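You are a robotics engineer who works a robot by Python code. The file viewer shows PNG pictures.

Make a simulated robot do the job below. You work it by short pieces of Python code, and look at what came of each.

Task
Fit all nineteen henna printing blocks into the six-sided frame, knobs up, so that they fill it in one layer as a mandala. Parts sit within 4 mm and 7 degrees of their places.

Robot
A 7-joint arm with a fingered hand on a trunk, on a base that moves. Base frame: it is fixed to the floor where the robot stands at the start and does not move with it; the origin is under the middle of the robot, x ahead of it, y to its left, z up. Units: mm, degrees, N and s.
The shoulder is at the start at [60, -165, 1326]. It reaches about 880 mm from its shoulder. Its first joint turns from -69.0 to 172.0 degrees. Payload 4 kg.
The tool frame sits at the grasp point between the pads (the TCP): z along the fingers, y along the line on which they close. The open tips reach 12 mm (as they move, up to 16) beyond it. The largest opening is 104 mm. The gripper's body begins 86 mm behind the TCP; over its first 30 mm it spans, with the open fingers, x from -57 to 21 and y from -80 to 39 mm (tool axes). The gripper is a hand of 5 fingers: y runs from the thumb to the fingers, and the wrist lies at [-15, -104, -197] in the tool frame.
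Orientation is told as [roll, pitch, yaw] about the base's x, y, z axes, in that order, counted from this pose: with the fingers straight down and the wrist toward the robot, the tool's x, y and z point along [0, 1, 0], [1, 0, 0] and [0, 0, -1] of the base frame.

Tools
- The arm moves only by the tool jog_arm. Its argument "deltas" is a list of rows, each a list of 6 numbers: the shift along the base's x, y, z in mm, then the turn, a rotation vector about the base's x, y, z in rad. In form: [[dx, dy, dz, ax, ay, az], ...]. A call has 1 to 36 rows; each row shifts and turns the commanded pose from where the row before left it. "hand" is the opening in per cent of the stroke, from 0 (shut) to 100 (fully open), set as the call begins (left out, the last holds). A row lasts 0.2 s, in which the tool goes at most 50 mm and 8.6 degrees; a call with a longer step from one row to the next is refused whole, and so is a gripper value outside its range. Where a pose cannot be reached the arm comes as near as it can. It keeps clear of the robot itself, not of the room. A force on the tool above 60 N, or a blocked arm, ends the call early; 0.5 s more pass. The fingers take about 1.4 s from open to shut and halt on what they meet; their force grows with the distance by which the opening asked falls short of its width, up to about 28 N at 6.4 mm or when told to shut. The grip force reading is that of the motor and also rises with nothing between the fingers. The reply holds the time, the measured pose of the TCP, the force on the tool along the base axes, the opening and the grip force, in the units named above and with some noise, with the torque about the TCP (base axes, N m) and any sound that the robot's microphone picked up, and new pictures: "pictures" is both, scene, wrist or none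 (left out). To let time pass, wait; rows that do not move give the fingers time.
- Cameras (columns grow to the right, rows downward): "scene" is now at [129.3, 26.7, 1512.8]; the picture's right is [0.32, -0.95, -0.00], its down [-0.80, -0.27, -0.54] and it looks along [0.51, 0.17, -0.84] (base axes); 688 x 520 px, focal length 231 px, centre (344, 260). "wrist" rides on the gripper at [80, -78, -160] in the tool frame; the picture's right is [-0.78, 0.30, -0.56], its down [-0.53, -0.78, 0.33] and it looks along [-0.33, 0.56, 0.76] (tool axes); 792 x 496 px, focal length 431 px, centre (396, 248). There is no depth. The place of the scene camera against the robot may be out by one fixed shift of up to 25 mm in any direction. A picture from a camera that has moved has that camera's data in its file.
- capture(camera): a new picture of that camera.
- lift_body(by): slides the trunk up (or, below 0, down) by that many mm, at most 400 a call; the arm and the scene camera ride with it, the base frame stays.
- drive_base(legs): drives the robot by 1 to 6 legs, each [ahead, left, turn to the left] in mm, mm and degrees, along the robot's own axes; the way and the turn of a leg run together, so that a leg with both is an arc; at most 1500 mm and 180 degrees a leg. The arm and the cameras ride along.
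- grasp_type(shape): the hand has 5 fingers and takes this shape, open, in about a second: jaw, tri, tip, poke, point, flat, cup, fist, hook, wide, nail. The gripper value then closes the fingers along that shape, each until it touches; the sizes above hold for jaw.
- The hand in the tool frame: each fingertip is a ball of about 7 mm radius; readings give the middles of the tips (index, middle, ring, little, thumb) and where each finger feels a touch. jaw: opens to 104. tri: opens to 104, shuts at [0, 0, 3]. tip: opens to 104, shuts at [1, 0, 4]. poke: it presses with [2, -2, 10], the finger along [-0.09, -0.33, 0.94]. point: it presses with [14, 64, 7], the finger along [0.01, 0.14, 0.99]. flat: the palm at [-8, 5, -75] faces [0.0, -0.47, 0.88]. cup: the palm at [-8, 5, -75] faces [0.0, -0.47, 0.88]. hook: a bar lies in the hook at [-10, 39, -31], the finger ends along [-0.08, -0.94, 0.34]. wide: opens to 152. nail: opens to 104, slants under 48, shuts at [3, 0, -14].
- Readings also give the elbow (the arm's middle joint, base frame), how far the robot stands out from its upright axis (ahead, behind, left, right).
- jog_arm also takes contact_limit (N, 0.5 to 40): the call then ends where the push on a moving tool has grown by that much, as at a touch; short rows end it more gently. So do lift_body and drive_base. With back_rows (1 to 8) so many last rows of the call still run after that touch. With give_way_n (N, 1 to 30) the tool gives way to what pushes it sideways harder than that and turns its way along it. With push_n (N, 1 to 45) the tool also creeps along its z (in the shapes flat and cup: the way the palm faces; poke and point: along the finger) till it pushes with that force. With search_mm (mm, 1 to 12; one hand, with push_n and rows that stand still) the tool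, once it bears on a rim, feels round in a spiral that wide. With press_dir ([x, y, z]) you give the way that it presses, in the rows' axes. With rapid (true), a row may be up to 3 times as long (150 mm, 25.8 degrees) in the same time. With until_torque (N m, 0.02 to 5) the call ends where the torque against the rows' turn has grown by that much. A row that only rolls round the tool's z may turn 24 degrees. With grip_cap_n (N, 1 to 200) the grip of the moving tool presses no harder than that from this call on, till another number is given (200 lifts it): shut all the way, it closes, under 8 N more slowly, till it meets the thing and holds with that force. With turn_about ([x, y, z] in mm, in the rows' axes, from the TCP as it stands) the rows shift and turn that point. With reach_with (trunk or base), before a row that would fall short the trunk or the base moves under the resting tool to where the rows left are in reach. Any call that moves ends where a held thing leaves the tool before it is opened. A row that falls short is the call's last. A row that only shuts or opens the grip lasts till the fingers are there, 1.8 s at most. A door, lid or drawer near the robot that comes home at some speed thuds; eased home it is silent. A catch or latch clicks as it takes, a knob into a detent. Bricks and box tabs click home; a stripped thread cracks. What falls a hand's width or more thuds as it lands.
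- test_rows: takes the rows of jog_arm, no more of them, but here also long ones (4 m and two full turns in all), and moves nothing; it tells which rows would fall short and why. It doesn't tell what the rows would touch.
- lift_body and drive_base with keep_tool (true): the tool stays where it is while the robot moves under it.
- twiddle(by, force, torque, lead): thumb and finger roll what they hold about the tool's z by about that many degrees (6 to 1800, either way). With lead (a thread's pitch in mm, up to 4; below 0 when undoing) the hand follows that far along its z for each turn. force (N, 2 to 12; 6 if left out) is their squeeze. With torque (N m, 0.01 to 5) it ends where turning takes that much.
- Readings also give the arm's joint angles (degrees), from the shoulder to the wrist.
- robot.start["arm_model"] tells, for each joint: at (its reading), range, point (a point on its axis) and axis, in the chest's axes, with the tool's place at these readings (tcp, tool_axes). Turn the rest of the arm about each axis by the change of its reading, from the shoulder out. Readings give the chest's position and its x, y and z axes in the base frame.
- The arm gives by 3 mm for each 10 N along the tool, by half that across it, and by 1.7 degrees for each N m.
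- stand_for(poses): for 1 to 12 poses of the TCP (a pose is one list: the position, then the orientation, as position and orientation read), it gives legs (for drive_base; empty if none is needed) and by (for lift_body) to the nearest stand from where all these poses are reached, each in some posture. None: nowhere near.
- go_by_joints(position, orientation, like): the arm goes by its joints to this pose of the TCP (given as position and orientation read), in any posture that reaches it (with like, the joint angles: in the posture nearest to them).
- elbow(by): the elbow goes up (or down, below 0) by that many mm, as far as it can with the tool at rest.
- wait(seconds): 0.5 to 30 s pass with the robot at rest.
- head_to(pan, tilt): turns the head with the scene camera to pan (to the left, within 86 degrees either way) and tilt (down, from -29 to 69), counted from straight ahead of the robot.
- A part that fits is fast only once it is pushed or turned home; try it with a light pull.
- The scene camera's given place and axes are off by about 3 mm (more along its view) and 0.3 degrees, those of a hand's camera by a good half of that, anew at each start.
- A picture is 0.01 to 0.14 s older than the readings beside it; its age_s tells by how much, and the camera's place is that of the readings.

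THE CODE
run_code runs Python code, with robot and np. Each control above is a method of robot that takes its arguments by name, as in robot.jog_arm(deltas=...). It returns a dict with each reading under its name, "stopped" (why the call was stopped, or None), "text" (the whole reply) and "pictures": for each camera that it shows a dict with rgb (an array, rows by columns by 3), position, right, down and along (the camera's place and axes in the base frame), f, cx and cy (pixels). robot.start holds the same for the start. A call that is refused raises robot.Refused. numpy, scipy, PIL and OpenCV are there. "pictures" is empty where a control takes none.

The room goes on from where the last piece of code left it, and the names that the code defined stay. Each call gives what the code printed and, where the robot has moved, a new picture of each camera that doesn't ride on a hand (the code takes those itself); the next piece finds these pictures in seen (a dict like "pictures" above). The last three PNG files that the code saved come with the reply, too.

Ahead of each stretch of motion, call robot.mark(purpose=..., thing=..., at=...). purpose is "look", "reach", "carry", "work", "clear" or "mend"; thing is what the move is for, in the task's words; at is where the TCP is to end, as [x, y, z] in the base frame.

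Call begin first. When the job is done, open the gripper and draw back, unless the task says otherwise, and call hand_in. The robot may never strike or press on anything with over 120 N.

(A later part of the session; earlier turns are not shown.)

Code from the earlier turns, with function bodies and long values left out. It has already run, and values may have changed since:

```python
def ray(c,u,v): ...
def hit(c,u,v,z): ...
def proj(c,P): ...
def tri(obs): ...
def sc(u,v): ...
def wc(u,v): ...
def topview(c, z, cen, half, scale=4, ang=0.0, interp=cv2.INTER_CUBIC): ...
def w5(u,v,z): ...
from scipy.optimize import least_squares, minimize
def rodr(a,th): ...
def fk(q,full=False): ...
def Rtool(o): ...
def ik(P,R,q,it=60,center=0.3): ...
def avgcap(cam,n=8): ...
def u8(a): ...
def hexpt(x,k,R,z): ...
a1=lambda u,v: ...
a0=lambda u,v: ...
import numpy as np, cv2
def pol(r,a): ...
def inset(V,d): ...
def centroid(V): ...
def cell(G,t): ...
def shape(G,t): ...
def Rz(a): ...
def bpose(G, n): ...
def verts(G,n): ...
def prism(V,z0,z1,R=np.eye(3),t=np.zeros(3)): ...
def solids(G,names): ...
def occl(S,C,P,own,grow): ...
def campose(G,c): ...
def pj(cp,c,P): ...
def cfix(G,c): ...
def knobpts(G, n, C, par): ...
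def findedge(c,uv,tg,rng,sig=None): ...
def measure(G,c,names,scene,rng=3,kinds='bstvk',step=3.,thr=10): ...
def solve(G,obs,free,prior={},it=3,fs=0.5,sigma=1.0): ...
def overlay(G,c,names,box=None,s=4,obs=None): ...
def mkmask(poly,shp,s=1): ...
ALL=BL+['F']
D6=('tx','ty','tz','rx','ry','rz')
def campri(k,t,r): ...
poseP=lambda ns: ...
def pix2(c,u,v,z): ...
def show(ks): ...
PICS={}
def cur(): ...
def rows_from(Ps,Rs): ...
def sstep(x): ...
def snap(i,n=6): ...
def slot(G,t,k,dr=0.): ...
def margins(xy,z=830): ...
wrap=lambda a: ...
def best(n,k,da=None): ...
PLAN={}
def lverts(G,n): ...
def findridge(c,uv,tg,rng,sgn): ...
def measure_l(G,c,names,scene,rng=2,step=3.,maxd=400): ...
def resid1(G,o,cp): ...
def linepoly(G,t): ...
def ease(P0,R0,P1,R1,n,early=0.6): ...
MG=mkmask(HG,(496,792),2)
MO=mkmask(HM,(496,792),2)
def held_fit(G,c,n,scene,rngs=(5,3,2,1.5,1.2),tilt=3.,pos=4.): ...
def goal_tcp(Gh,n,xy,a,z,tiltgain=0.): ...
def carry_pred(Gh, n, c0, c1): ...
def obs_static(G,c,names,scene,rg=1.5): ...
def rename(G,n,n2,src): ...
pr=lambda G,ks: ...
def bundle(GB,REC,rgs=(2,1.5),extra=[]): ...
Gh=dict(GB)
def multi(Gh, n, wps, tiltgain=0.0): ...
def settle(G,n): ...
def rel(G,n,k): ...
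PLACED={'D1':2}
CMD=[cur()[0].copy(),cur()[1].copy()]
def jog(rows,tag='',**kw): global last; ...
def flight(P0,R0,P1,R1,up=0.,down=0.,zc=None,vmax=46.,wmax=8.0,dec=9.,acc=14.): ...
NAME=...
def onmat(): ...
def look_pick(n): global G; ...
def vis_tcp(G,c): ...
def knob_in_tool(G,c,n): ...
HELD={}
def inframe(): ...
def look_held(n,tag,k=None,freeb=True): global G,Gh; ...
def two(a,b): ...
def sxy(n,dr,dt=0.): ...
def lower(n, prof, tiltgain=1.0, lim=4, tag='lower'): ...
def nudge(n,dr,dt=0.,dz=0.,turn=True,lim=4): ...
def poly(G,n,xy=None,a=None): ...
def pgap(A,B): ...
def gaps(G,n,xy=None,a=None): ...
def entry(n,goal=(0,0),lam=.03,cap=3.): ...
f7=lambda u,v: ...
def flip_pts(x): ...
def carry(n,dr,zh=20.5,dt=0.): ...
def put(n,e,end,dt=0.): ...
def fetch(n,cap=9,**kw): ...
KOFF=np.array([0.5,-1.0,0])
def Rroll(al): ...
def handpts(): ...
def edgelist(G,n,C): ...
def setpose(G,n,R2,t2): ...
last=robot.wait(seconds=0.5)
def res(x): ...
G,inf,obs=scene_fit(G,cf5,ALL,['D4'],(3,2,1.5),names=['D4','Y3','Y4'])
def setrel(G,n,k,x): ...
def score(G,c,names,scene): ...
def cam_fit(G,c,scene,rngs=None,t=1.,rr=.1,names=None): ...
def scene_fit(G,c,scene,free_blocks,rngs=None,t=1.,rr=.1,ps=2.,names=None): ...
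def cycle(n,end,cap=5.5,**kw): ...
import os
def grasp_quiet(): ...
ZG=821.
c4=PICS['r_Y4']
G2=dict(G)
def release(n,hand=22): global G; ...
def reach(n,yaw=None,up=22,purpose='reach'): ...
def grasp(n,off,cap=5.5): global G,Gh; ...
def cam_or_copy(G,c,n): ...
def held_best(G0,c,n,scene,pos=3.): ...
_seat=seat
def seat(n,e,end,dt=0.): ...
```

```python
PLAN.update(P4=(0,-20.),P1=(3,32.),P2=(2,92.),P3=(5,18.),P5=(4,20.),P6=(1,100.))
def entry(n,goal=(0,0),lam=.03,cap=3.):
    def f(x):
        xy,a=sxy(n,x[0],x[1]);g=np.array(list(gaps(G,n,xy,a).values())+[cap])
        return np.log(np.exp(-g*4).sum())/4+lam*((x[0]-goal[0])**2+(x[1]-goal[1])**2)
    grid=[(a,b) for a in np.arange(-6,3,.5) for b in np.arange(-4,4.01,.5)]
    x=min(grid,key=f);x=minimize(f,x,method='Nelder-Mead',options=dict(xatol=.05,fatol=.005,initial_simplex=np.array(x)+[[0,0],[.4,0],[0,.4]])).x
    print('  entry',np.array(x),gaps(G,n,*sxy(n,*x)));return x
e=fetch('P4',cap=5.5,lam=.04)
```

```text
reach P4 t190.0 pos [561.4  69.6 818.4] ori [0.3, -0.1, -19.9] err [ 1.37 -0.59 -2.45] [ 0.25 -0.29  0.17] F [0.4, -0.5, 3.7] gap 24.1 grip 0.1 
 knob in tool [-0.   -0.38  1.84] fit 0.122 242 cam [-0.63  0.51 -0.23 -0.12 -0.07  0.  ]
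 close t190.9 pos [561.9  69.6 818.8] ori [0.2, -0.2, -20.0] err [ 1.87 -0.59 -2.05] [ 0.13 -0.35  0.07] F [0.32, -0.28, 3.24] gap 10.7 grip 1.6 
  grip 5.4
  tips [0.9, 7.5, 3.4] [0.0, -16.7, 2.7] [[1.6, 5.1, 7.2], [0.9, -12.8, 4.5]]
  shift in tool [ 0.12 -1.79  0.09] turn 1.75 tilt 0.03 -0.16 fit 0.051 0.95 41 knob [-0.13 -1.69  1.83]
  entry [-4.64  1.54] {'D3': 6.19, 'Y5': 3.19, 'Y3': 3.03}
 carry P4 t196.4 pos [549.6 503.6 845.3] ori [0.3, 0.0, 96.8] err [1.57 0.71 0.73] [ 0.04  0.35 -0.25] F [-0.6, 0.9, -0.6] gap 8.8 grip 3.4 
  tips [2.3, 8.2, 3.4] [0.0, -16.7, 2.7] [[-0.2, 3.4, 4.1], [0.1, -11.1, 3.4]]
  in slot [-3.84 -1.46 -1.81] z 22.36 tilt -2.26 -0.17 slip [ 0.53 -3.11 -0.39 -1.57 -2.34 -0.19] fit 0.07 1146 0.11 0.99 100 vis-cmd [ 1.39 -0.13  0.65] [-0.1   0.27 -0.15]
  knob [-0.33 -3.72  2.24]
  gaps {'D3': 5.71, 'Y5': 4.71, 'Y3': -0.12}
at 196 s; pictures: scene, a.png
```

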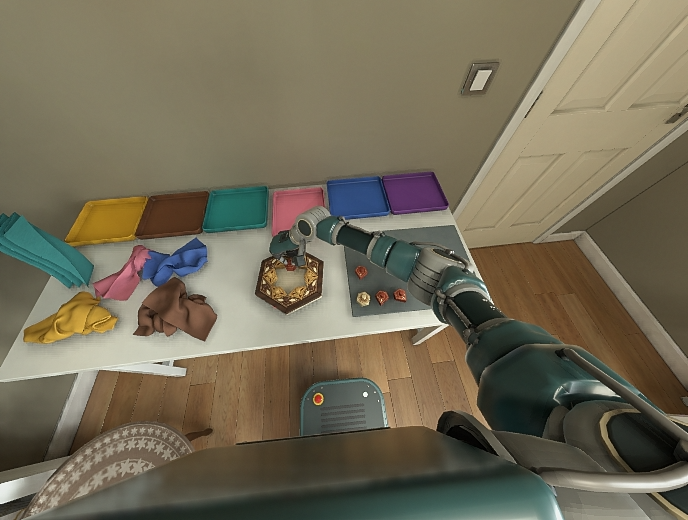

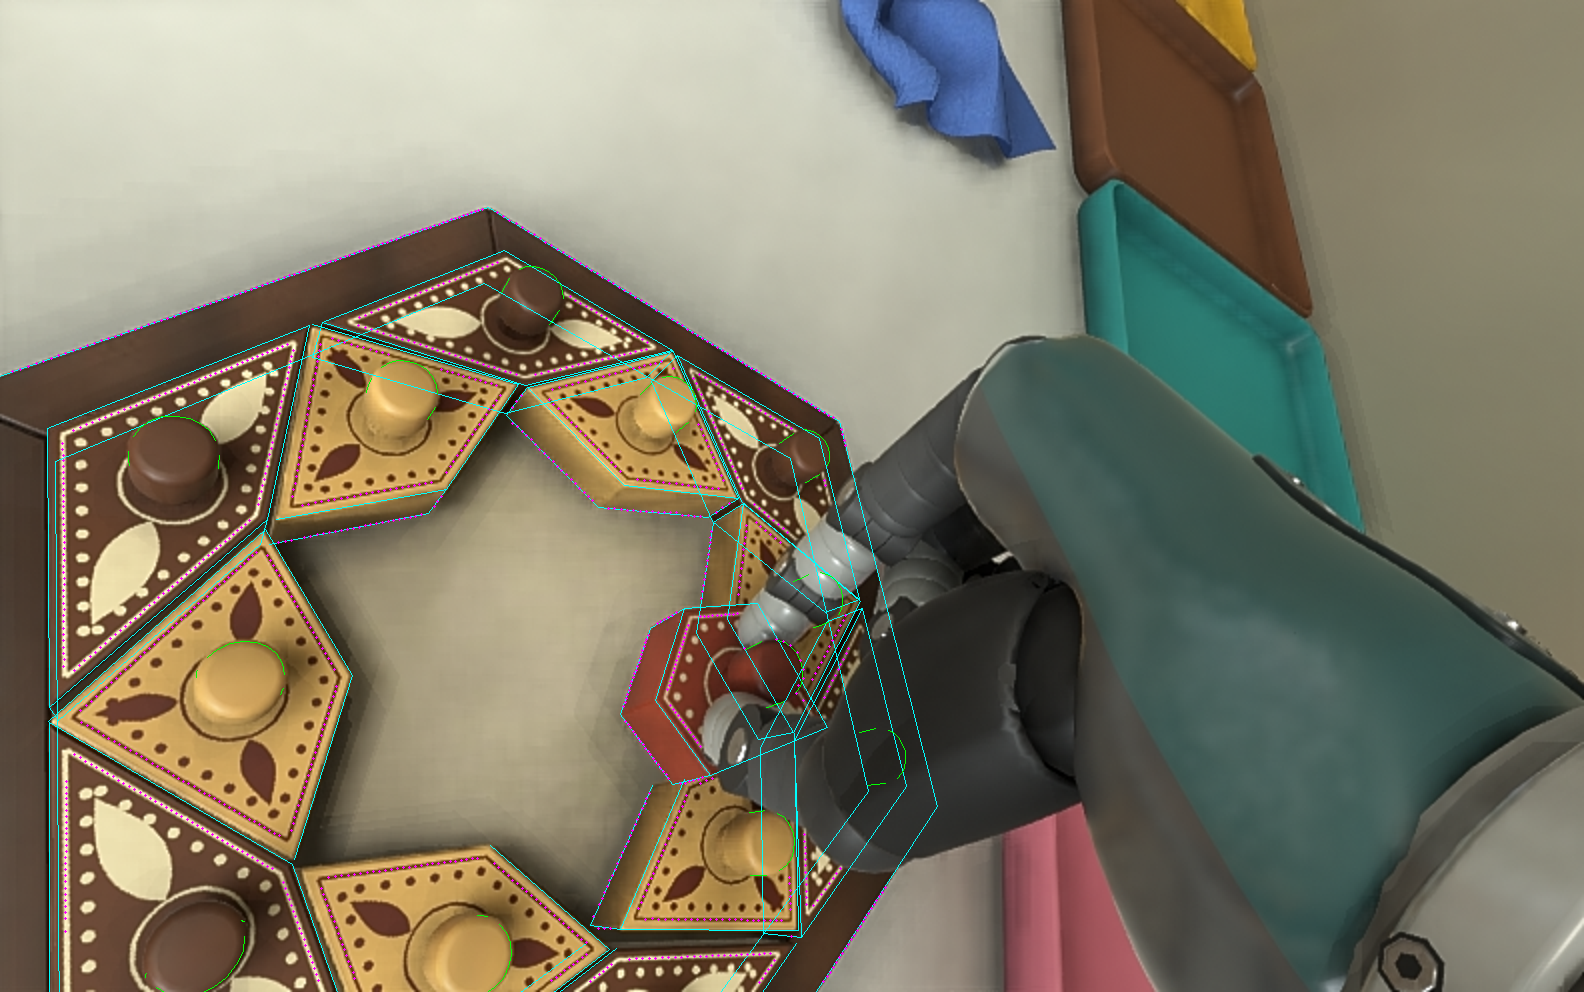

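```python
x,z=put('P4',e,2.3,0.2)
print({m:rel(G,m,PLACED[m]).round(1).tolist() for m in ('Y3','Y5','D3')})
```

```text
lower P4 t198.7 pos [555.8 504.9 824.2] ori [0.1, -2.4, 98.5] err [2.22 0.2  2.09] [ 0.18  0.28 -0.35] F [-0.2, -1.4, 0.1] gap 8.7 grip 3.0 
  in slot [1.37 0.81 0.78] z 0.18 tilt -0.1 1.2 slip [-0.8  -0.24 -0.24  0.86 -0.21  1.24] fit 0.08 1164 0.05 0.99 102 vis-cmd [1.16 0.44 1.34] [-0.    0.23 -0.22]
  gaps {'D3': 0.54, 'Y5': 0.19, 'Y3': 0.67}
{'Y3': [0.3, 1.2, 0.1], 'Y5': [0.2, 0.4, 0.8], 'D3': [-0.1, -0.1, 0.1]}
at 199 s; pictures: scene, a.png
```

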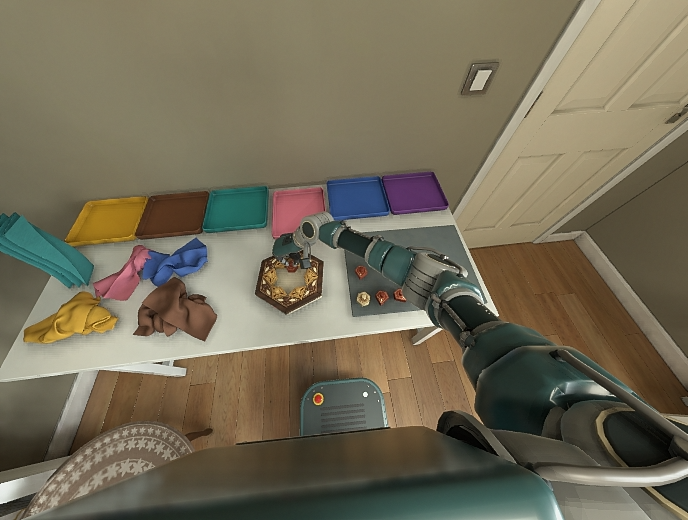

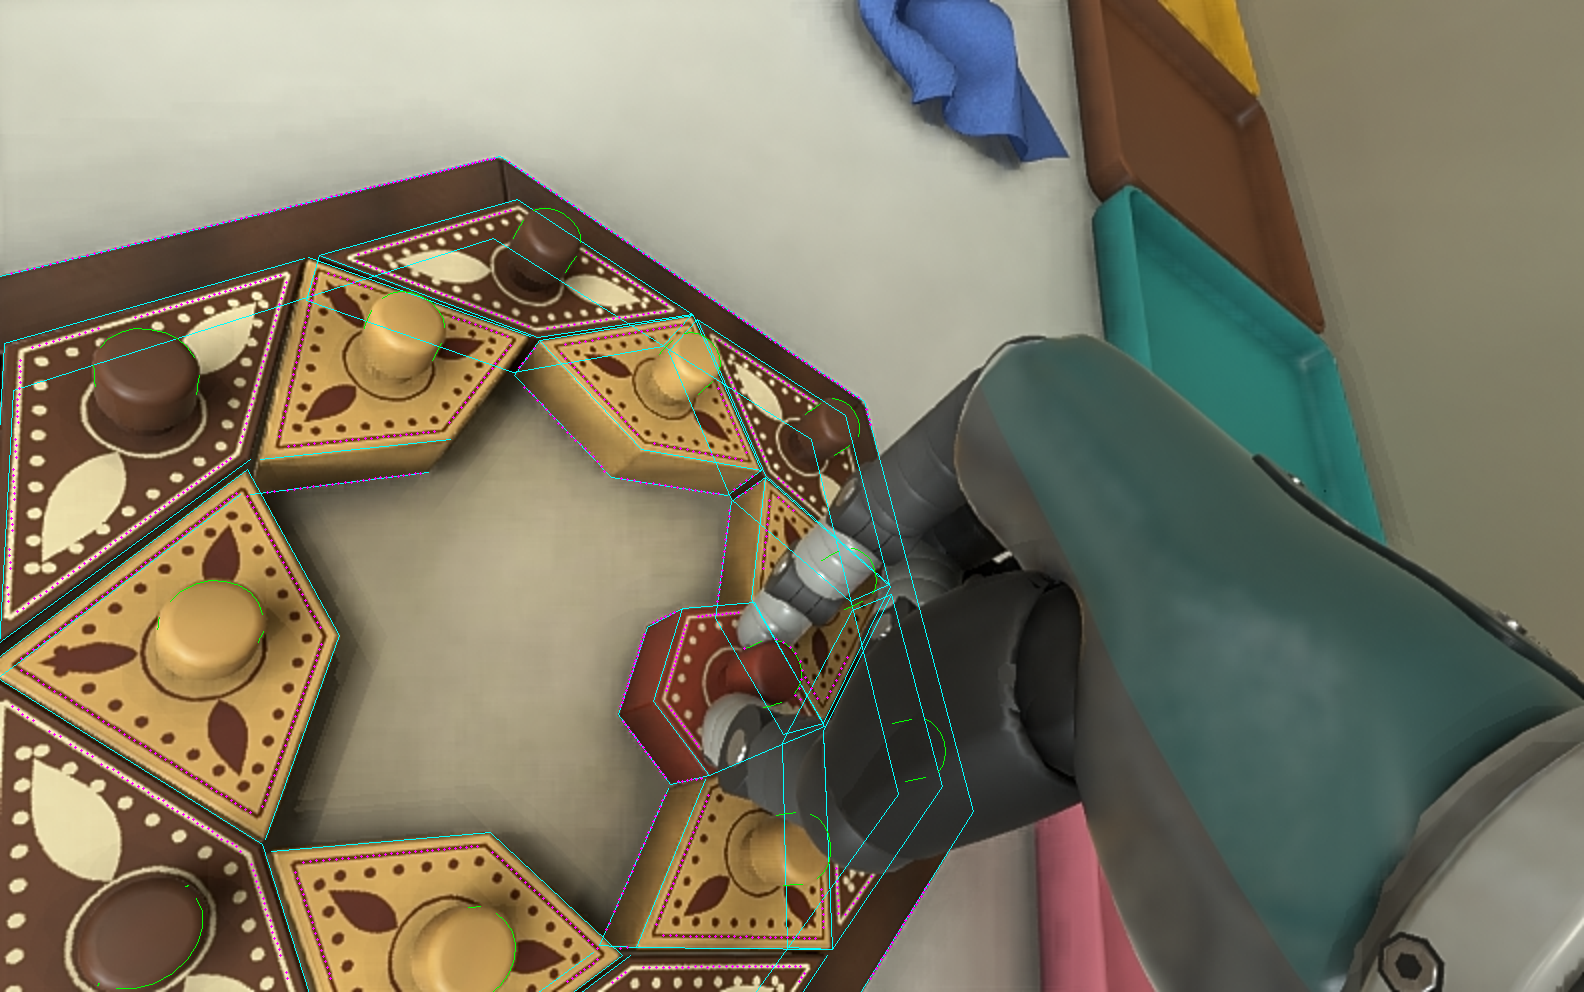

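```python
def release(n,hand=23):
    global G
    P,R=cur();robot.mark(purpose='clear',thing=NAME[n[0]],at=[float(P[0]),float(P[1]),float(P[2]+25)])
    kn=knob_in_tool(Gh,HELD['c'],n);dy=kn[1]+.5;dy=dy if abs(dy)>1.2 else 0.
    jog([list(map(float,R[:,1]*dy*f+[0,0,z_]))+[0,0,0] for z_,f in ((0.01,0),(.3,.2),(.9,.4),(1.3,.3),(1.3,.1))],'open',hand=hand)
    print('  tips',last['fingertips'][0],last['fingertips'][4],last.get('touch'))
    c=snap('r_'+n);c['mask']=MO|MG
    G=G|{n+s:Gh[n+s] for s in('.x','.y','.a')}|{'on_'+n:'zf'};PLACED[n]=PLAN[n][0]
    G,inf,obs=scene_fit(G,c,inframe(),list(PLACED),ps=1.)
    seen_={o['n'] for o in obs if len(o['q'])>15}
    print('  placed',{m:rel(G,m,PLACED[m]).round(1).tolist() for m in PLACED if (m in seen_ and m[0]!='D') or m==n},'fit',round(inf['med'],2),inf['n'],'knob',knob_in_tool(G,c,n))
    return c,obs
OFFM=np.array([.5,-.6,-.9]);OFFR=np.array([.2,0,0])
def reach(n,yaw=None,up=22,purpose='reach'):
    yaw=PLAN[n][1] if yaw is None else yaw
    R1=Rtool([0,0,yaw]);P1=np.array([G[n+'.x'],G[n+'.y'],ZG])-R1@KOFF
    robot.mark(purpose=purpose,thing=NAME[n[0]],at=[float(x) for x in P1])
    P0=CMD[0]+OFFM;assert np.linalg.norm(P0-cur()[0])<5
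    rows,Ps=flight(P0,cur()[1],P1,R1,up,28,zc=875,dec=7,acc=11)
    tr=robot.test_rows(deltas=rows)['text']
    if 'every row is in reach' not in tr: print(tr);raise RuntimeError('reach')
    r=jog(rows,'reach '+n)
    if r['stopped']: raise RuntimeError(r['stopped'])
    return look_pick(n)
c4,o4=release('P4')
e=fetch('P6',cap=5.5,lam=.04)
```

```text
open t200.9 pos [556.2 500.  826.7] ori [0.1, -2.4, 98.6] err [ 2.13 -1.41  0.92] [ 0.18  0.28 -0.25] F [-0.3, 0.0, -0.1] gap 25.8 grip 0.1 
  tips [0.1, 19.2, 4.0] [-0.1, -20.0, 3.0] None
  placed {'Y5': [0.3, 0.3, 1.0], 'Y1': [0.3, 0.9, 0.7], 'Y2': [0.1, 0.2, 1.4], 'Y3': [0.5, 1.1, 0.2], 'Y4': [0.0, 0.3, 0.5], 'Y6': [0.6, 0.5, 0.6], 'P4': [1.6, 0.5, 0.9]} fit 0.07 1197 knob [-0.13  0.2   5.96]
 reach P6 t205.2 pos [600.9 -39.9 821.5] ori [0.1, -0.1, 100.0] err [ 0.06  0.83 -0.4 ] [ 0.25  0.39 -0.26] F [0.3, -0.6, -0.3] gap 25.8 grip 0.2 
 knob in tool [ 1.17 -3.01  4.43] fit 0.109 267 cam [ 0.79  1.04 -1.29  0.06 -0.11 -0.09]
 trim t205.7 pos [602.3 -40.9 820.4] ori [0.1, -0.1, 99.9] err [1.96 0.93 0.13] [ 0.25  0.39 -0.36] F [0.8, -0.7, -0.6] gap 25.8 grip 0.1 
 close t207.2 pos [602.2 -40.9 820.5] ori [0.1, -0.1, 99.9] err [1.86 0.93 0.23] [ 0.25  0.39 -0.36] F [-0.09, -0.1, -0.08] gap 10.1 grip 5.7 
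  tips [1.2, 13.2, 3.5] [-0.4, -9.5, 3.1] [[1.3, 8.3, 3.9], [1.3, -5.3, 2.7]]
  shift in tool [0.55 2.62 0.2 ] turn 0.92 tilt -1.0 0.46 fit 0.032 0.98 112 knob [1.6  1.69 2.89]
  entry [-1.24  0.7 ] {'D5': 2.47, 'Y5': 2.22, 'Y4': 1.53, 'P4': 1.53}
 carry P6 t212.2 pos [525.4 524.2 846.8] ori [0.1, 0.0, 37.9] err [ 0.77 -0.35  2.71] [0.4  0.04 0.18] F [-0.5, -0.7, 0.0] gap 8.0 grip 5.1 
  tips [1.2, 13.2, 3.5] [0.7, -11.1, 3.1] [[2.4, 7.6, 4.1], [2.6, -6.7, 3.3]]
  in slot [-1.95  2.65 -1.86] z 22.93 tilt 0.02 1.49 slip [-0.68  0.4  -0.46 -2.43  0.06  0.03] fit 0.08 748 0.06 0.97 112 vis-cmd [0.36 0.41 2.83] [0.33 0.22 0.22]
  knob [2.3  1.4  3.35]
  gaps {'D5': 3.53, 'Y5': 3.47, 'Y4': 0.23, 'P4': 2.64}
at 212 s; pictures: scene, a.png
```

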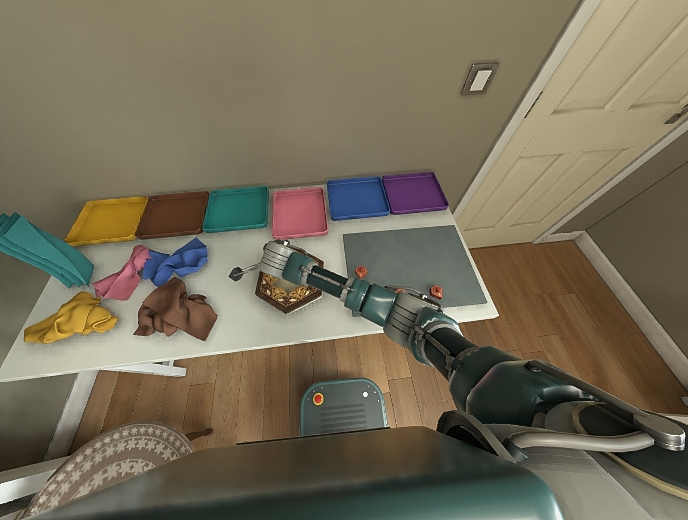

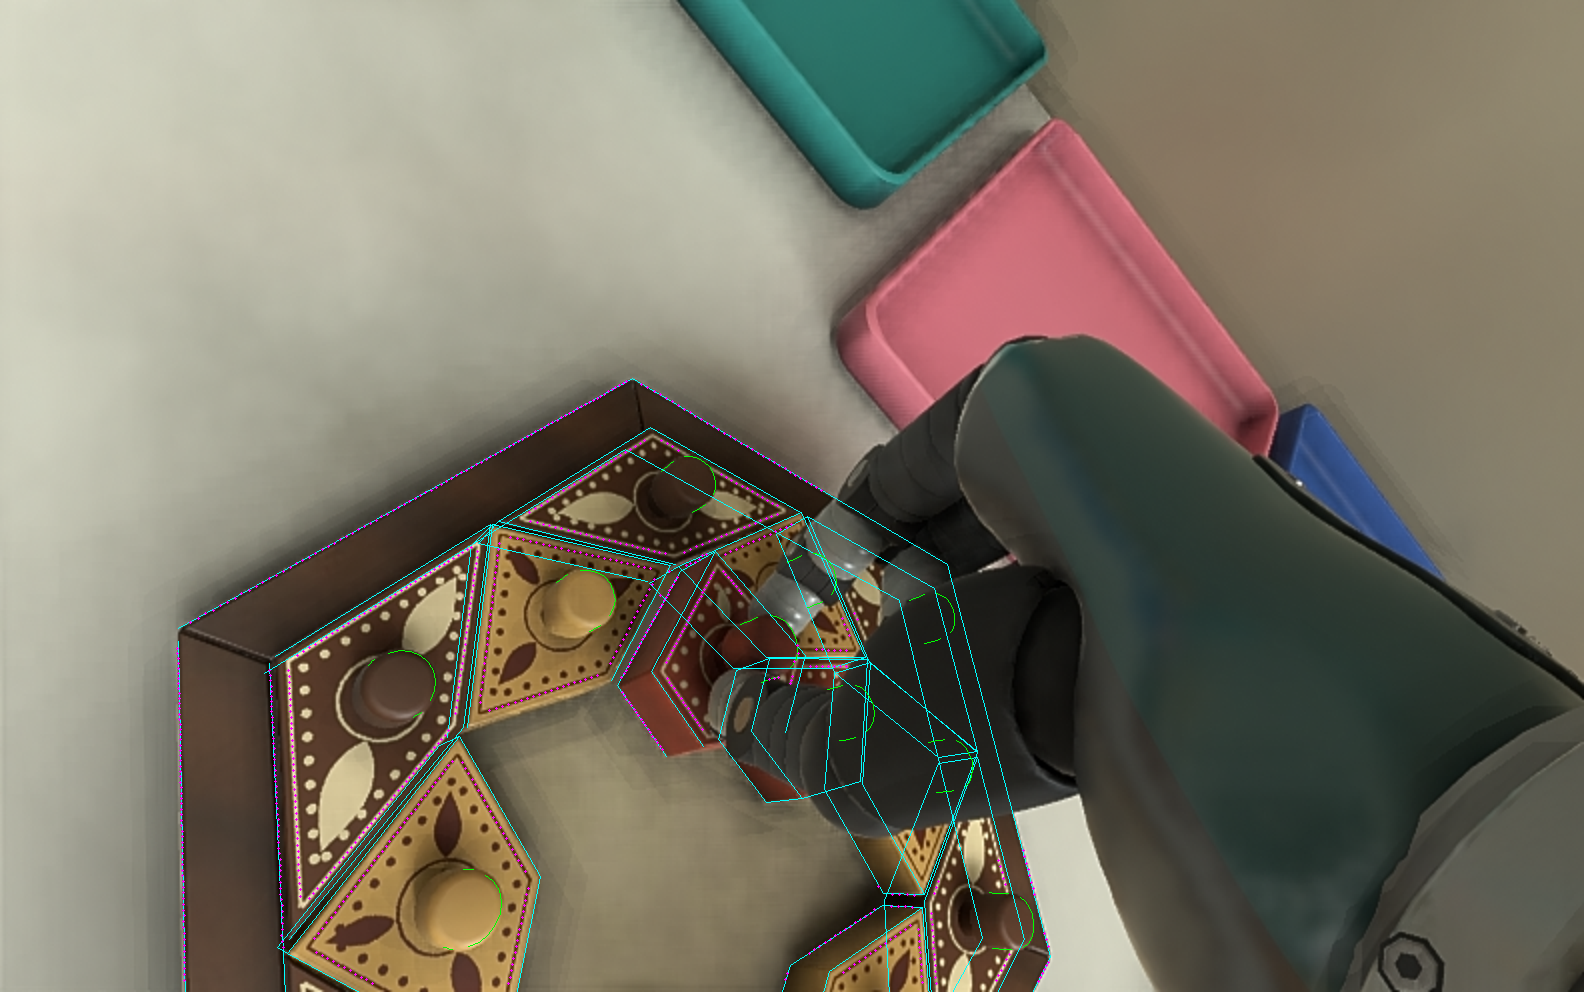

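```python
def align(n,e,z=18.9,tag='a'):
    x=rel(Gh,n,PLAN[n][0]);z0=Gh[n+'.z']-G['zf']
    lower(n,[((x[0]*.35+e[0]*.65),(x[1]*.35+e[1]*.65),(z0+z)/2),(e[0],e[1],z)],tag='align',lim=3)
    c,o=look_held(n,tag);g=gaps(Gh,n);print('  gaps',g);return g
def sink(n,e,end,dt=0.,zend=-.3):
    z0=Gh[n+'.z']-G['zf'];x=rel(Gh,n,PLAN[n][0]);e=np.array(e);m=(x[:2]+e)/2
    r=lower(n,[(m[0],m[1],z0-2),(e[0],e[1],z0-6),(e[0],e[1],z0-10.5),(e[0]*.7+end*.3,e[1]*.7+dt*.3,4.),(e[0]*.25+end*.75,e[1]*.25+dt*.75,1.5),(end,dt,.4),(end,dt,zend)])
    c3,o3=look_held(n,'p');print('  gaps',gaps(Gh,n))
    overlay(Gh,c3,inframe()+[n],None,1.5).save('a.png')
    return rel(Gh,n,PLAN[n][0]),Gh[n+'.z']-G['zf']
e=np.array([-1.8,1.05])
g=align('P6',e)
if min(g.values())>.7: x,z=sink('P6',e,2.2)
```

```text
align P6 t213.0 pos [524.9 523.4 840.1] ori [-0.9, -0.6, 39.4] err [-0.62 -0.86  0.01] [-0.02  0.44 -0.19] F [1.2, -0.5, -0.4] gap 8.5 grip 5.7 
  in slot [-2.67  1.53 -0.34] z 17.76 tilt -0.5 0.36 slip [ 0.07 -0.06 -0.19  0.01 -0.11  0.17] fit 0.09 764 0.04 1.0 112 vis-cmd [-0.36 -0.02  1.89] [-0.08  0.42 -0.12]
  gaps {'D5': 4.0, 'Y5': 3.5, 'Y4': 1.82, 'P4': 1.58}
 lower P6 t214.6 pos [528.6 529.6 824.8] ori [-0.7, -1.4, 39.9] err [0.37 1.38 2.8 ] [ 0.14  0.31 -0.02] F [-1.2, -2.9, 1.2] gap 9.8 grip 5.3 
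  in slot [1.4  0.16 1.54] z -0.01 tilt -0.71 0.29 slip [-0.62 -1.69  0.13  1.45 -0.78  0.23] fit 0.08 776 0.03 0.99 77 vis-cmd [-0.1   0.89  2.06] [-0.02  0.48 -0.03]
  gaps {'D5': 0.33, 'Y5': 0.27, 'Y4': 0.57, 'P4': 2.25}
at 215 s; pictures: scene, a.png
```

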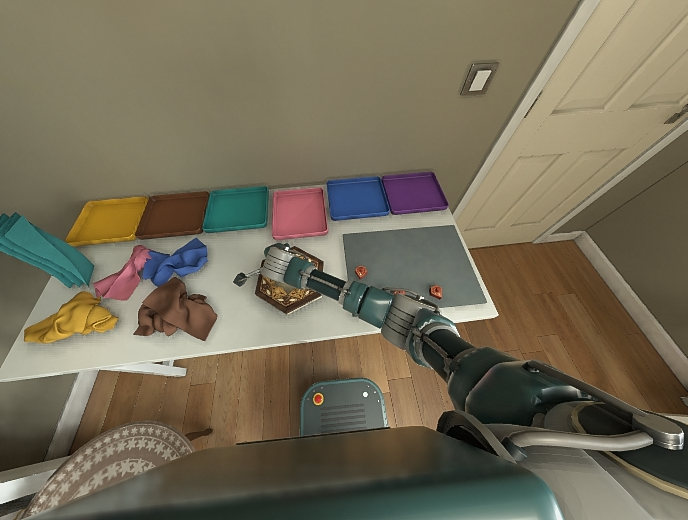

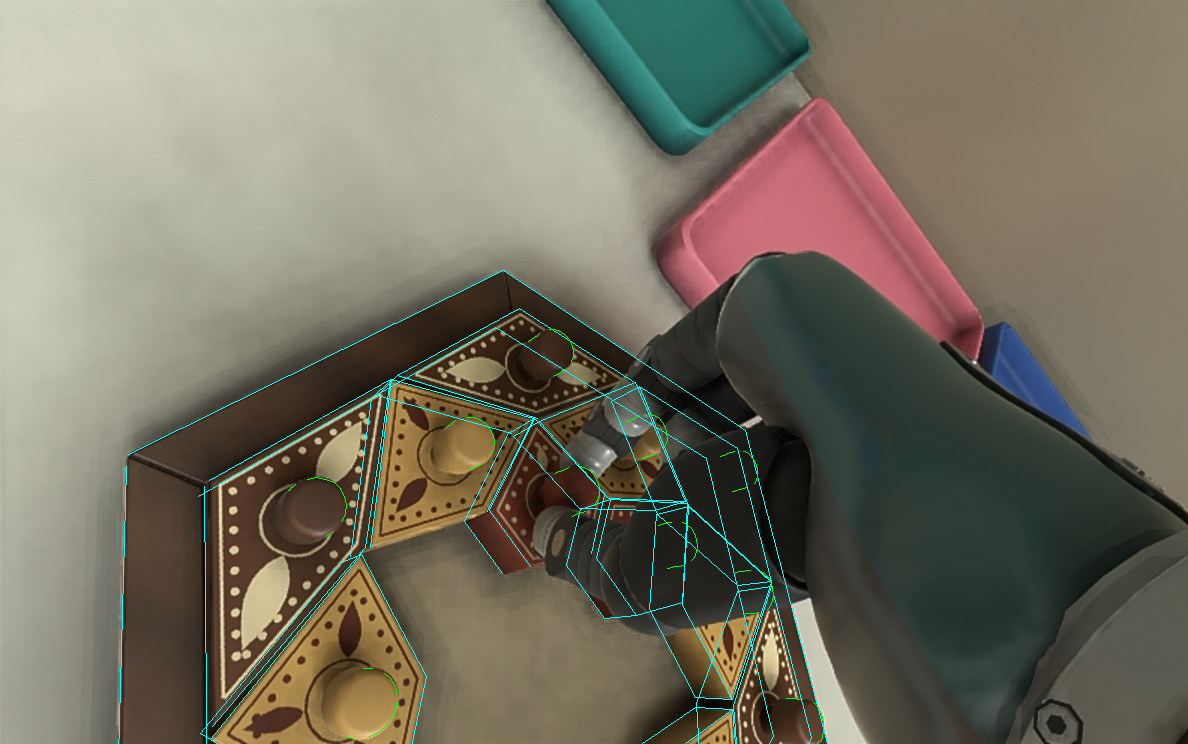

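```python
c4,o4=release('P6')
def petal(n,end=1.9,lam=.012):
    e=fetch(n,cap=5.5,lam=lam)
    x=rel(Gh,n,PLAN[n][0])
    if abs(x[0]-e[0])>4 or abs(x[1]-e[1])>4 or abs(x[2])>6 or Gh[n+'.z']-G['zf']<18.6: print('CHECK hover');return e
    g=align(n,e,min(19.2,Gh[n+'.z']-G['zf']-.8))
    if min(g.values())<.6: print('CHECK align');return e
    x,z=sink(n,e,end)
    if z<1.1 and x[0]>.4 and abs(x[1])<1.3 and abs(x[2])<3:
        c4,o4=release(n);overlay(G,c4,inframe(),None,1.5).save('a.png')
    else: print('CHECK seat')
    return e
def carry(n,dr,zh=21.5,dt=0.):
    k=PLAN[n][0];xy,a=slot(G,n[0],k,dr) if n[0]!='H' else sxy(n,dr);xy=xy+pol(dt,a+90)
    P1,R1=goal_tcp(Gh,n,xy,a,G['zf']+zh)
    robot.mark(purpose='carry',thing=NAME[n[0]],at=[float(P1[0]),float(P1[1]),float(P1[2]-zh)])
    rows,Ps=flight(*cur(),P1,R1,35,25,zc=890,dec=5,acc=7,vmax=38,wmax=7.5)
    tr=robot.test_rows(deltas=rows)['text']
    if 'every row is in reach' not in tr: print(tr);raise RuntimeError('reach')
    r=jog(rows,'carry '+n)
    if r['stopped']: raise RuntimeError(r['stopped'])
    print('  tips',last['fingertips'][0],last['fingertips'][4],[t for t in last.get('touch',[]) if t])
    out=look_held(n,'h');print('  knob',knob_in_tool(Gh,out[0],n));return out
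e=petal('P3')
```

```text
open t216.7 pos [529.3 531.2 826. ] ori [-0.7, -1.5, 39.9] err [1.07 2.98 0.19] [ 0.2   0.23 -0.02] F [0.9, 0.6, 0.7] gap 25.9 grip 0.1 
  tips [0.1, 19.2, 4.2] [1.5, -20.5, 2.4] None
  placed {'Y2': [0.6, 0.2, 1.3], 'Y4': [0.3, 0.3, 1.3], 'P6': [1.4, 0.5, 1.4]} fit 0.07 741 knob [ 0.78 -1.37  5.53]
 reach P3 t220.0 pos [541.  124.8 821.4] ori [0.1, -0.2, 18.2] err [-0.18 -2.44 -0.5 ] [ 0.43 -0.02  0.17] F [-0.6, -0.7, -0.3] gap 25.8 grip 0.1 
 knob in tool [0.63 0.27 4.6 ] fit 0.115 426 cam [ 0.23  0.87 -1.96  0.05 -0.21  0.02]
 trim t220.5 pos [541.8 127.1 820.8] ori [0.1, -0.2, 18.2] err [ 0.06 -0.46  0.69] [ 0.43 -0.02  0.17] F [-1.4, 1.7, -0.6] gap 25.8 grip 0.1 
 close t222.0 pos [541.9 126.7 820.9] ori [0.1, -0.2, 18.2] err [ 0.16 -0.86  0.79] [ 0.43 -0.02  0.17] F [0.13, -0.11, 0.16] gap 10.8 grip 5.6 
  tips [0.3, 10.5, 3.7] [-0.1, -14.5, 3.3] [[-0.1, 4.3, 3.9], [-0.1, -8.8, 2.5]]
  shift in tool [ 0.27 -0.94 -0.36] turn 0.18 tilt 0.54 -0.07 fit 0.039 0.99 100 knob [-0.24 -1.61  2.68]
  entry [-3.   -1.52] {'D4': 4.29, 'Y3': 4.55, 'Y6': 1.98, 'P4': 1.96}
 carry P3 t226.0 pos [540.8 467.7 845.2] ori [-0.1, 0.0, 99.7] err [1.55 0.2  0.82] [-0.08  0.2   0.12] F [0.0, -0.6, -0.4] gap 10.4 grip 5.4 
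  tips [0.3, 10.5, 3.7] [-0.1, -14.5, 3.3] [[0.1, 5.2, 4.2], [-0.1, -8.6, 2.8]]
  in slot [-4.04  0.46 -0.13] z 20.72 tilt -0.33 0.1 slip [ 0.06 -0.32 -0.06 -0.06 -0.18 -0.09] fit 0.08 1174 0.05 1.0 99 vis-cmd [ 0.21  0.76 -0.27] [-0.18  0.15  0.09]
  knob [-0.22 -1.84  2.74]
  gaps {'D4': 5.07, 'Y3': 3.85, 'Y6': 3.95, 'P4': -0.12}
 align P3 t226.8 pos [537.4 466.9 842.6] ori [0.0, -0.6, 99.5] err [-1.06  1.7  -0.26] [ 0.16  0.49 -0.21] F [0.3, -0.1, 0.1] gap 10.4 grip 5.5 
  in slot [-3.37 -1.2  -0.19] z 19.42 tilt 0.16 0.19 slip [ 0.   -0.05  0.04 -0.06 -0.07 -0.03] fit 0.08 1153 0.06 0.99 99 vis-cmd [ 0.31  1.18 -0.08] [ 0.05  0.37 -0.05]
  gaps {'D4': 4.78, 'Y3': 4.79, 'Y6': 2.24, 'P4': 1.71}
 lower P3 t228.4 pos [542.7 462.2 824.5] ori [-0.5, -0.3, 99.6] err [-0.13 -0.05  1.37] [ 0.11  0.14 -0.3 ] F [-0.8, -0.1, 0.2] gap 10.3 grip 5.6 
  in slot [ 1.45 -0.64 -1.73] z 0.66 tilt 0.0 0.21 slip [-0.62  0.37 -0.06 -1.52  0.15  0.53] fit 0.1 1198 0.04 1.0 65 vis-cmd [-0.01  0.79  0.94] [-0.1   0.05 -0.26]
  gaps {'D4': 0.25, 'Y3': 1.04, 'Y6': 0.02, 'P4': 3.39}
 open t230.6 pos [541.9 462.9 827.5] ori [-0.5, -0.1, 99.7] err [-0.93  0.65  0.56] [-0.09  0.11 -0.2 ] F [-0.3, 0.6, -0.2] gap 26.6 grip 0.0 
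  tips [-0.3, 20.4, 4.2] [-0.1, -19.0, 3.4] None
  placed {'Y1': [0.3, 0.5, 0.7], 'Y2': [0.3, 0.0, 1.3], 'Y4': [0.2, 0.2, 1.3], 'Y6': [0.2, -0.1, -1.3], 'P6': [1.5, 0.3, 1.6], 'P3': [1.4, -0.5, -1.5]} fit 0.1 1196 knob [-0.68 -1.41  6.33]
at 231 s; pictures: scene, a.png
```

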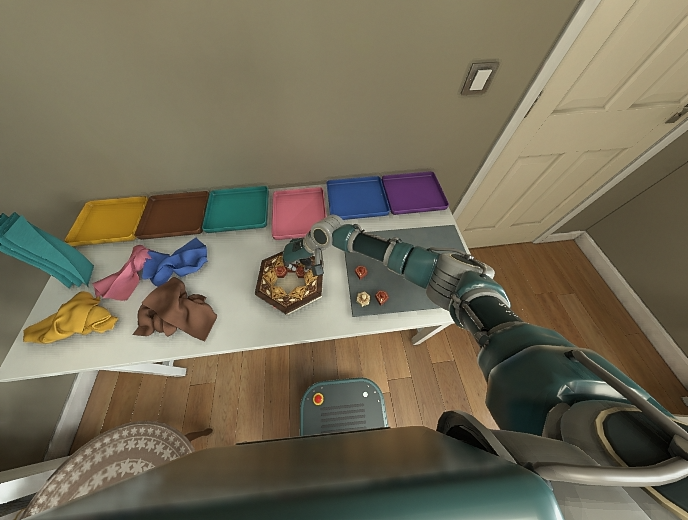

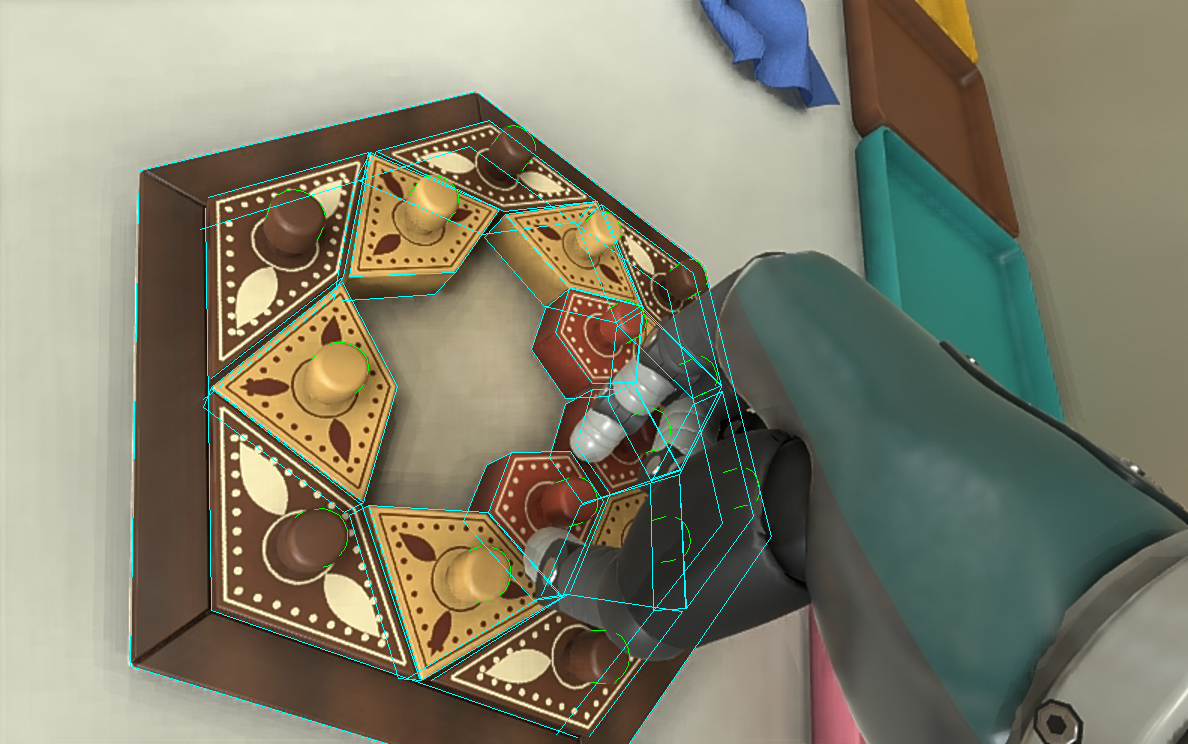

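```python
OFFM=np.array([.4,-.6,0.2])
e=petal('P5',end=1.7)
```

```text
reach P5 t234.4 pos [581.6  14.5 820.9] ori [0.2, -0.4, 20.2] err [ 0.39 -0.44  0.1 ] [ 0.41 -0.2  -0.  ] F [0.4, 0.2, -0.1] gap 26.6 grip 0.0 
 knob in tool [-1.26 -0.34  3.08] fit 0.092 93 cam [ 0.2   0.54 -0.26 -0.03 -0.01  0.01]
 trim t234.8 pos [582.6  14.5 821.3] ori [0.2, -0.4, 20.2] err [0.47 1.09 0.5 ] [ 0.41 -0.2  -0.  ] F [0.0, 0.9, 0.3] gap 26.6 grip 0.1 
 close t236.1 pos [582.7  14.2 821.4] ori [0.2, -0.4, 20.2] err [0.57 0.79 0.6 ] [ 0.41 -0.2  -0.  ] F [-0.14, 0.12, 0.19] gap 11.1 grip 5.0 
  tips [0.6, 12.2, 4.4] [-0.7, -11.4, 2.5] [[-0.2, 7.8, 4.5], [-0.6, -6.3, 3.2]]
  shift in tool [-0.85  2.17 -0.45] turn 1.27 tilt 0.56 0.17 fit 0.069 0.98 102 knob [-1.15  1.54  4.63]
  entry [-3.85 -2.43] {'D6': 5.71, 'Y1': 1.54, 'Y6': 5.08, 'P3': 1.53}
 carry P5 t240.5 pos [502.1 457.8 845.4] ori [0.1, -0.3, 53.9] err [-0.42 -0.33  0.44] [ 0.31  0.04 -0.31] F [-0.7, -0.3, -0.3] gap 9.4 grip 5.2 
  tips [0.6, 12.2, 4.4] [0.4, -10.5, 2.5] [[0.8, 8.3, 4.2], [-1.9, -6.1, 3.8]]
  in slot [-4.53 -2.01 -0.48] z 20.48 tilt -0.5 0.99 slip [-0.35 -0.56  0.   -0.2  -0.54  0.62] fit 0.08 1087 0.07 0.99 94 vis-cmd [0.01 0.95 0.79] [-0.01  0.1  -0.3 ]
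  knob [-1.28  1.27  4.63]
  gaps {'D6': 6.32, 'Y1': 1.97, 'Y6': 5.4, 'P3': 0.92}
 align P5 t241.3 pos [501.  457.1 844.5] ori [-0.1, -1.4, 54.4] err [-0.39 -0.2   0.87] [ 0.59  0.24 -0.29] F [-0.3, -0.5, -1.5] gap 9.4 grip 5.4 
  in slot [-3.54 -2.65 -0.02] z 19.25 tilt 0.25 0.33 slip [-0.06 -0.04  0.03 -0.04 -0.07  0.11] fit 0.07 1069 0.07 0.99 94 vis-cmd [-0.13  0.58  0.84] [ 0.31  0.32 -0.28]
  gaps {'D6': 5.51, 'Y1': 1.02, 'Y6': 5.16, 'P3': 1.87}
 lower P5 t243.1 pos [501.6 450.7 825.4] ori [-1.0, -1.1, 54.4] err [-0.62 -0.96  1.32] [ 0.07  0.01 -0.32] F [0.6, 1.8, 0.8] gap 9.3 grip 5.7 
  in slot [ 1.23 -0.06 -0.1 ] z 0.63 tilt 0.42 -0.26 slip [ 0.14  0.75  0.13 -0.08  0.71 -0.03] fit 0.08 1082 0.04 0.98 59 vis-cmd [-0.33  0.46  1.64] [ 0.02  0.09 -0.3 ]
  gaps {'D6': 0.32, 'Y1': 0.43, 'Y6': 0.29, 'P3': 2.11}
 open t245.1 pos [503.1 454.5 828.2] ori [-1.0, -1.1, 54.4] err [-0.39  1.07  0.27] [ 0.07  0.01 -0.32] F [-0.2, 0.1, 0.0] gap 23.3 grip 0.0 
  tips [-0.3, 18.4, 4.5] [-0.9, -19.7, 2.8] None
  placed {'Y5': [0.2, 0.3, 1.0], 'Y1': [0.2, 0.4, -0.7], 'Y2': [0.2, -0.1, 1.3], 'Y4': [0.3, 0.1, 1.4], 'P6': [1.6, 0.3, 1.4], 'P5': [1.4, 0.1, -1.0]} fit 0.07 1105 knob [-0.77 -1.19  7.48]
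at 245 s; pictures: scene, a.png
```

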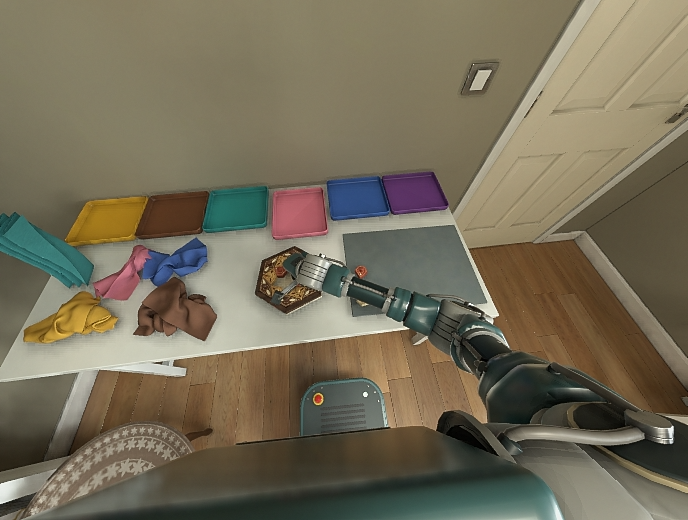

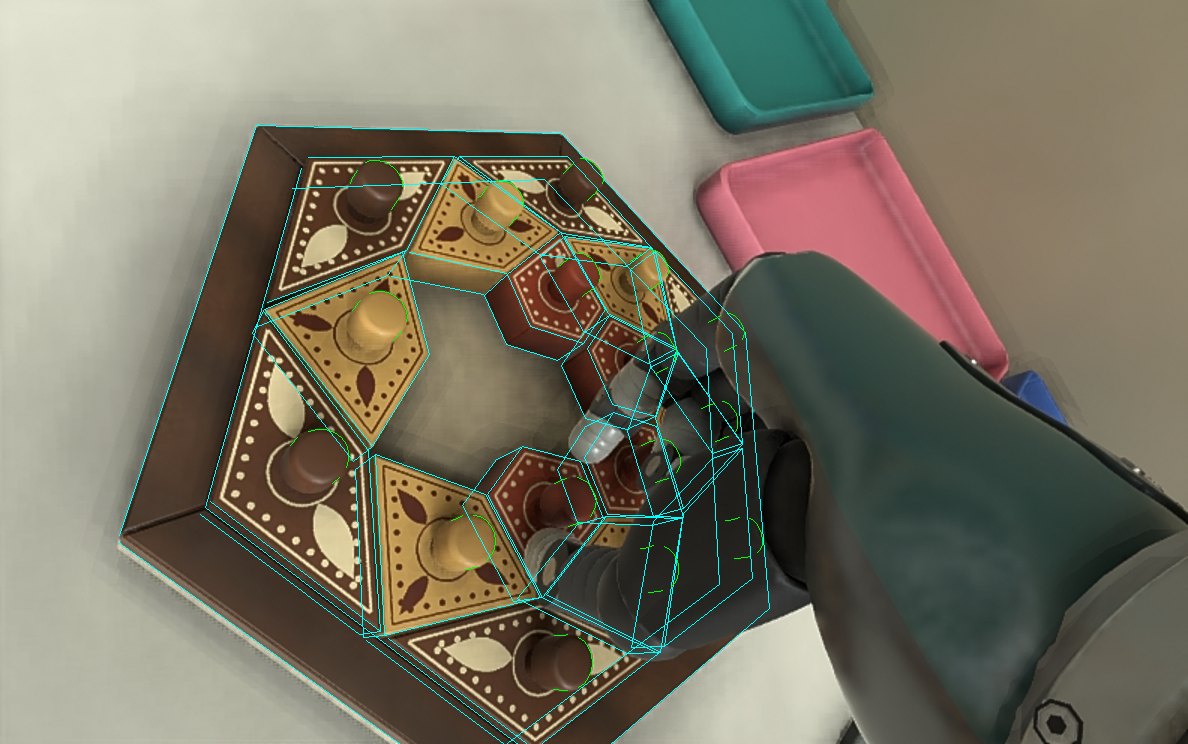

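```python
OFFM=np.array([.4,-.4,0.4])
e=petal('P2',end=1.8)
```

```text
reach P2 t248.1 pos [517.6 185.6 821.5] ori [-0.1, -0.1, 92.1] err [-2.82  1.2   0.9 ] [ 0.15 -0.05 -0.23] F [-0.6, -0.9, 0.2] gap 23.3 grip 0.0 
 knob in tool [-0.91 -2.33  3.23] fit 0.106 401 cam [ 0.28  0.97 -1.58  0.02 -0.09  0.01]
 trim t248.8 pos [521.7 184.5 821.2] ori [0.0, -0.1, 92.1] err [-0.16  0.72  0.6 ] [ 0.14  0.05 -0.23] F [0.1, -0.9, -0.7] gap 23.3 grip 0.0 
 close t250.1 pos [521.9 184.6 821.1] ori [-0.1, -0.1, 92.1] err [0.04 0.82 0.5 ] [ 0.15 -0.05 -0.23] F [-0.28, 0.09, 0.24] gap 10.4 grip 5.7 
  tips [1.9, 10.0, 3.5] [-0.1, -13.7, 2.8] [[2.3, 5.2, 4.3], [1.1, -8.6, 3.3]]
  shift in tool [ 1.2  -1.17 -0.7 ] turn 3.88 tilt -0.66 0.78 fit 0.051 0.98 100 knob [ 2.33 -1.21  2.57]
  entry [-2.68  1.64] {'D1': 4.45, 'Y2': 1.63, 'Y4': 3.78, 'P6': 1.69}
 carry P2 t253.9 pos [493.6 515.3 845.4] ori [0.2, -0.2, 39.6] err [0.43 0.07 0.87] [ 0.34 -0.03 -0.1 ] F [0.4, -0.1, -0.1] gap 7.9 grip 5.8 
  tips [1.9, 9.9, 5.4] [1.2, -13.8, 3.3] [[2.3, 6.6, 4.8], [1.3, -7.5, 2.5]]
  in slot [-2.47  2.8  -1.93] z 21.39 tilt -0.02 2.28 slip [-0.98  0.13 -0.13 -2.15 -0.39  0.95] fit 0.07 821 0.05 0.98 101 vis-cmd [-0.35 -0.4   0.19] [ 0.16  0.28 -0.09]
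  knob [ 2.9  -1.4   2.72]
  gaps {'D1': 4.3, 'Y2': 0.12, 'Y4': 3.87, 'P6': 2.57}
 align P2 t254.6 pos [492.3 515.6 841.9] ori [-1.3, -1.8, 41.4] err [-0.66 -0.38 -0.61] [ 0.19  0.07 -0.25] F [0.0, 0.4, -0.9] gap 7.9 grip 5.6 
  in slot [-2.52  1.27 -0.22] z 19.34 tilt -0.27 0.11 slip [ 0.   -0.09 -0.1  -0.12 -0.3   0.12] fit 0.06 792 0.04 0.97 104 vis-cmd [-0.17  0.01  0.4 ] [ 0.19  0.29 -0.18]
  gaps {'D1': 4.11, 'Y2': 1.76, 'Y4': 3.24, 'P6': 1.39}
 lower P2 t256.3 pos [491.5 520.1 825.5] ori [-1.1, -1.8, 41.9] err [0.61 0.22 2.64] [0.07 0.31 0.04] F [0.7, -0.5, 0.8] gap 7.9 grip 5.4 
  in slot [1.39 0.07 0.54] z 0.77 tilt 0.03 0.52 slip [-0.06  0.1  -0.05  0.35  0.27  0.25] fit 0.08 747 0.02 1.0 63 vis-cmd [ 0.27 -0.31  1.51] [-0.05  0.56  0.01]
  gaps {'D1': 0.1, 'Y2': 0.39, 'Y4': 0.42, 'P6': 2.28}
 open t258.6 pos [490.5 520.1 828.1] ori [-1.1, -1.8, 41.9] err [-0.39  0.22  1.43] [0.07 0.31 0.04] F [-0.6, -0.1, 0.2] gap 25.4 grip 0.1 
  tips [1.7, 20.3, 4.3] [0.2, -20.1, 2.9] None
  placed {'Y1': [0.4, 0.6, -1.0], 'Y2': [0.1, 0.1, 1.3], 'Y4': [0.2, 0.1, 0.7], 'Y6': [0.4, -0.3, -0.5], 'P5': [1.6, 0.2, -1.4], 'P2': [0.9, -0.4, 0.4]} fit 0.07 749 knob [ 1.42 -1.19  7.42]
at 259 s; pictures: scene, a.png
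```

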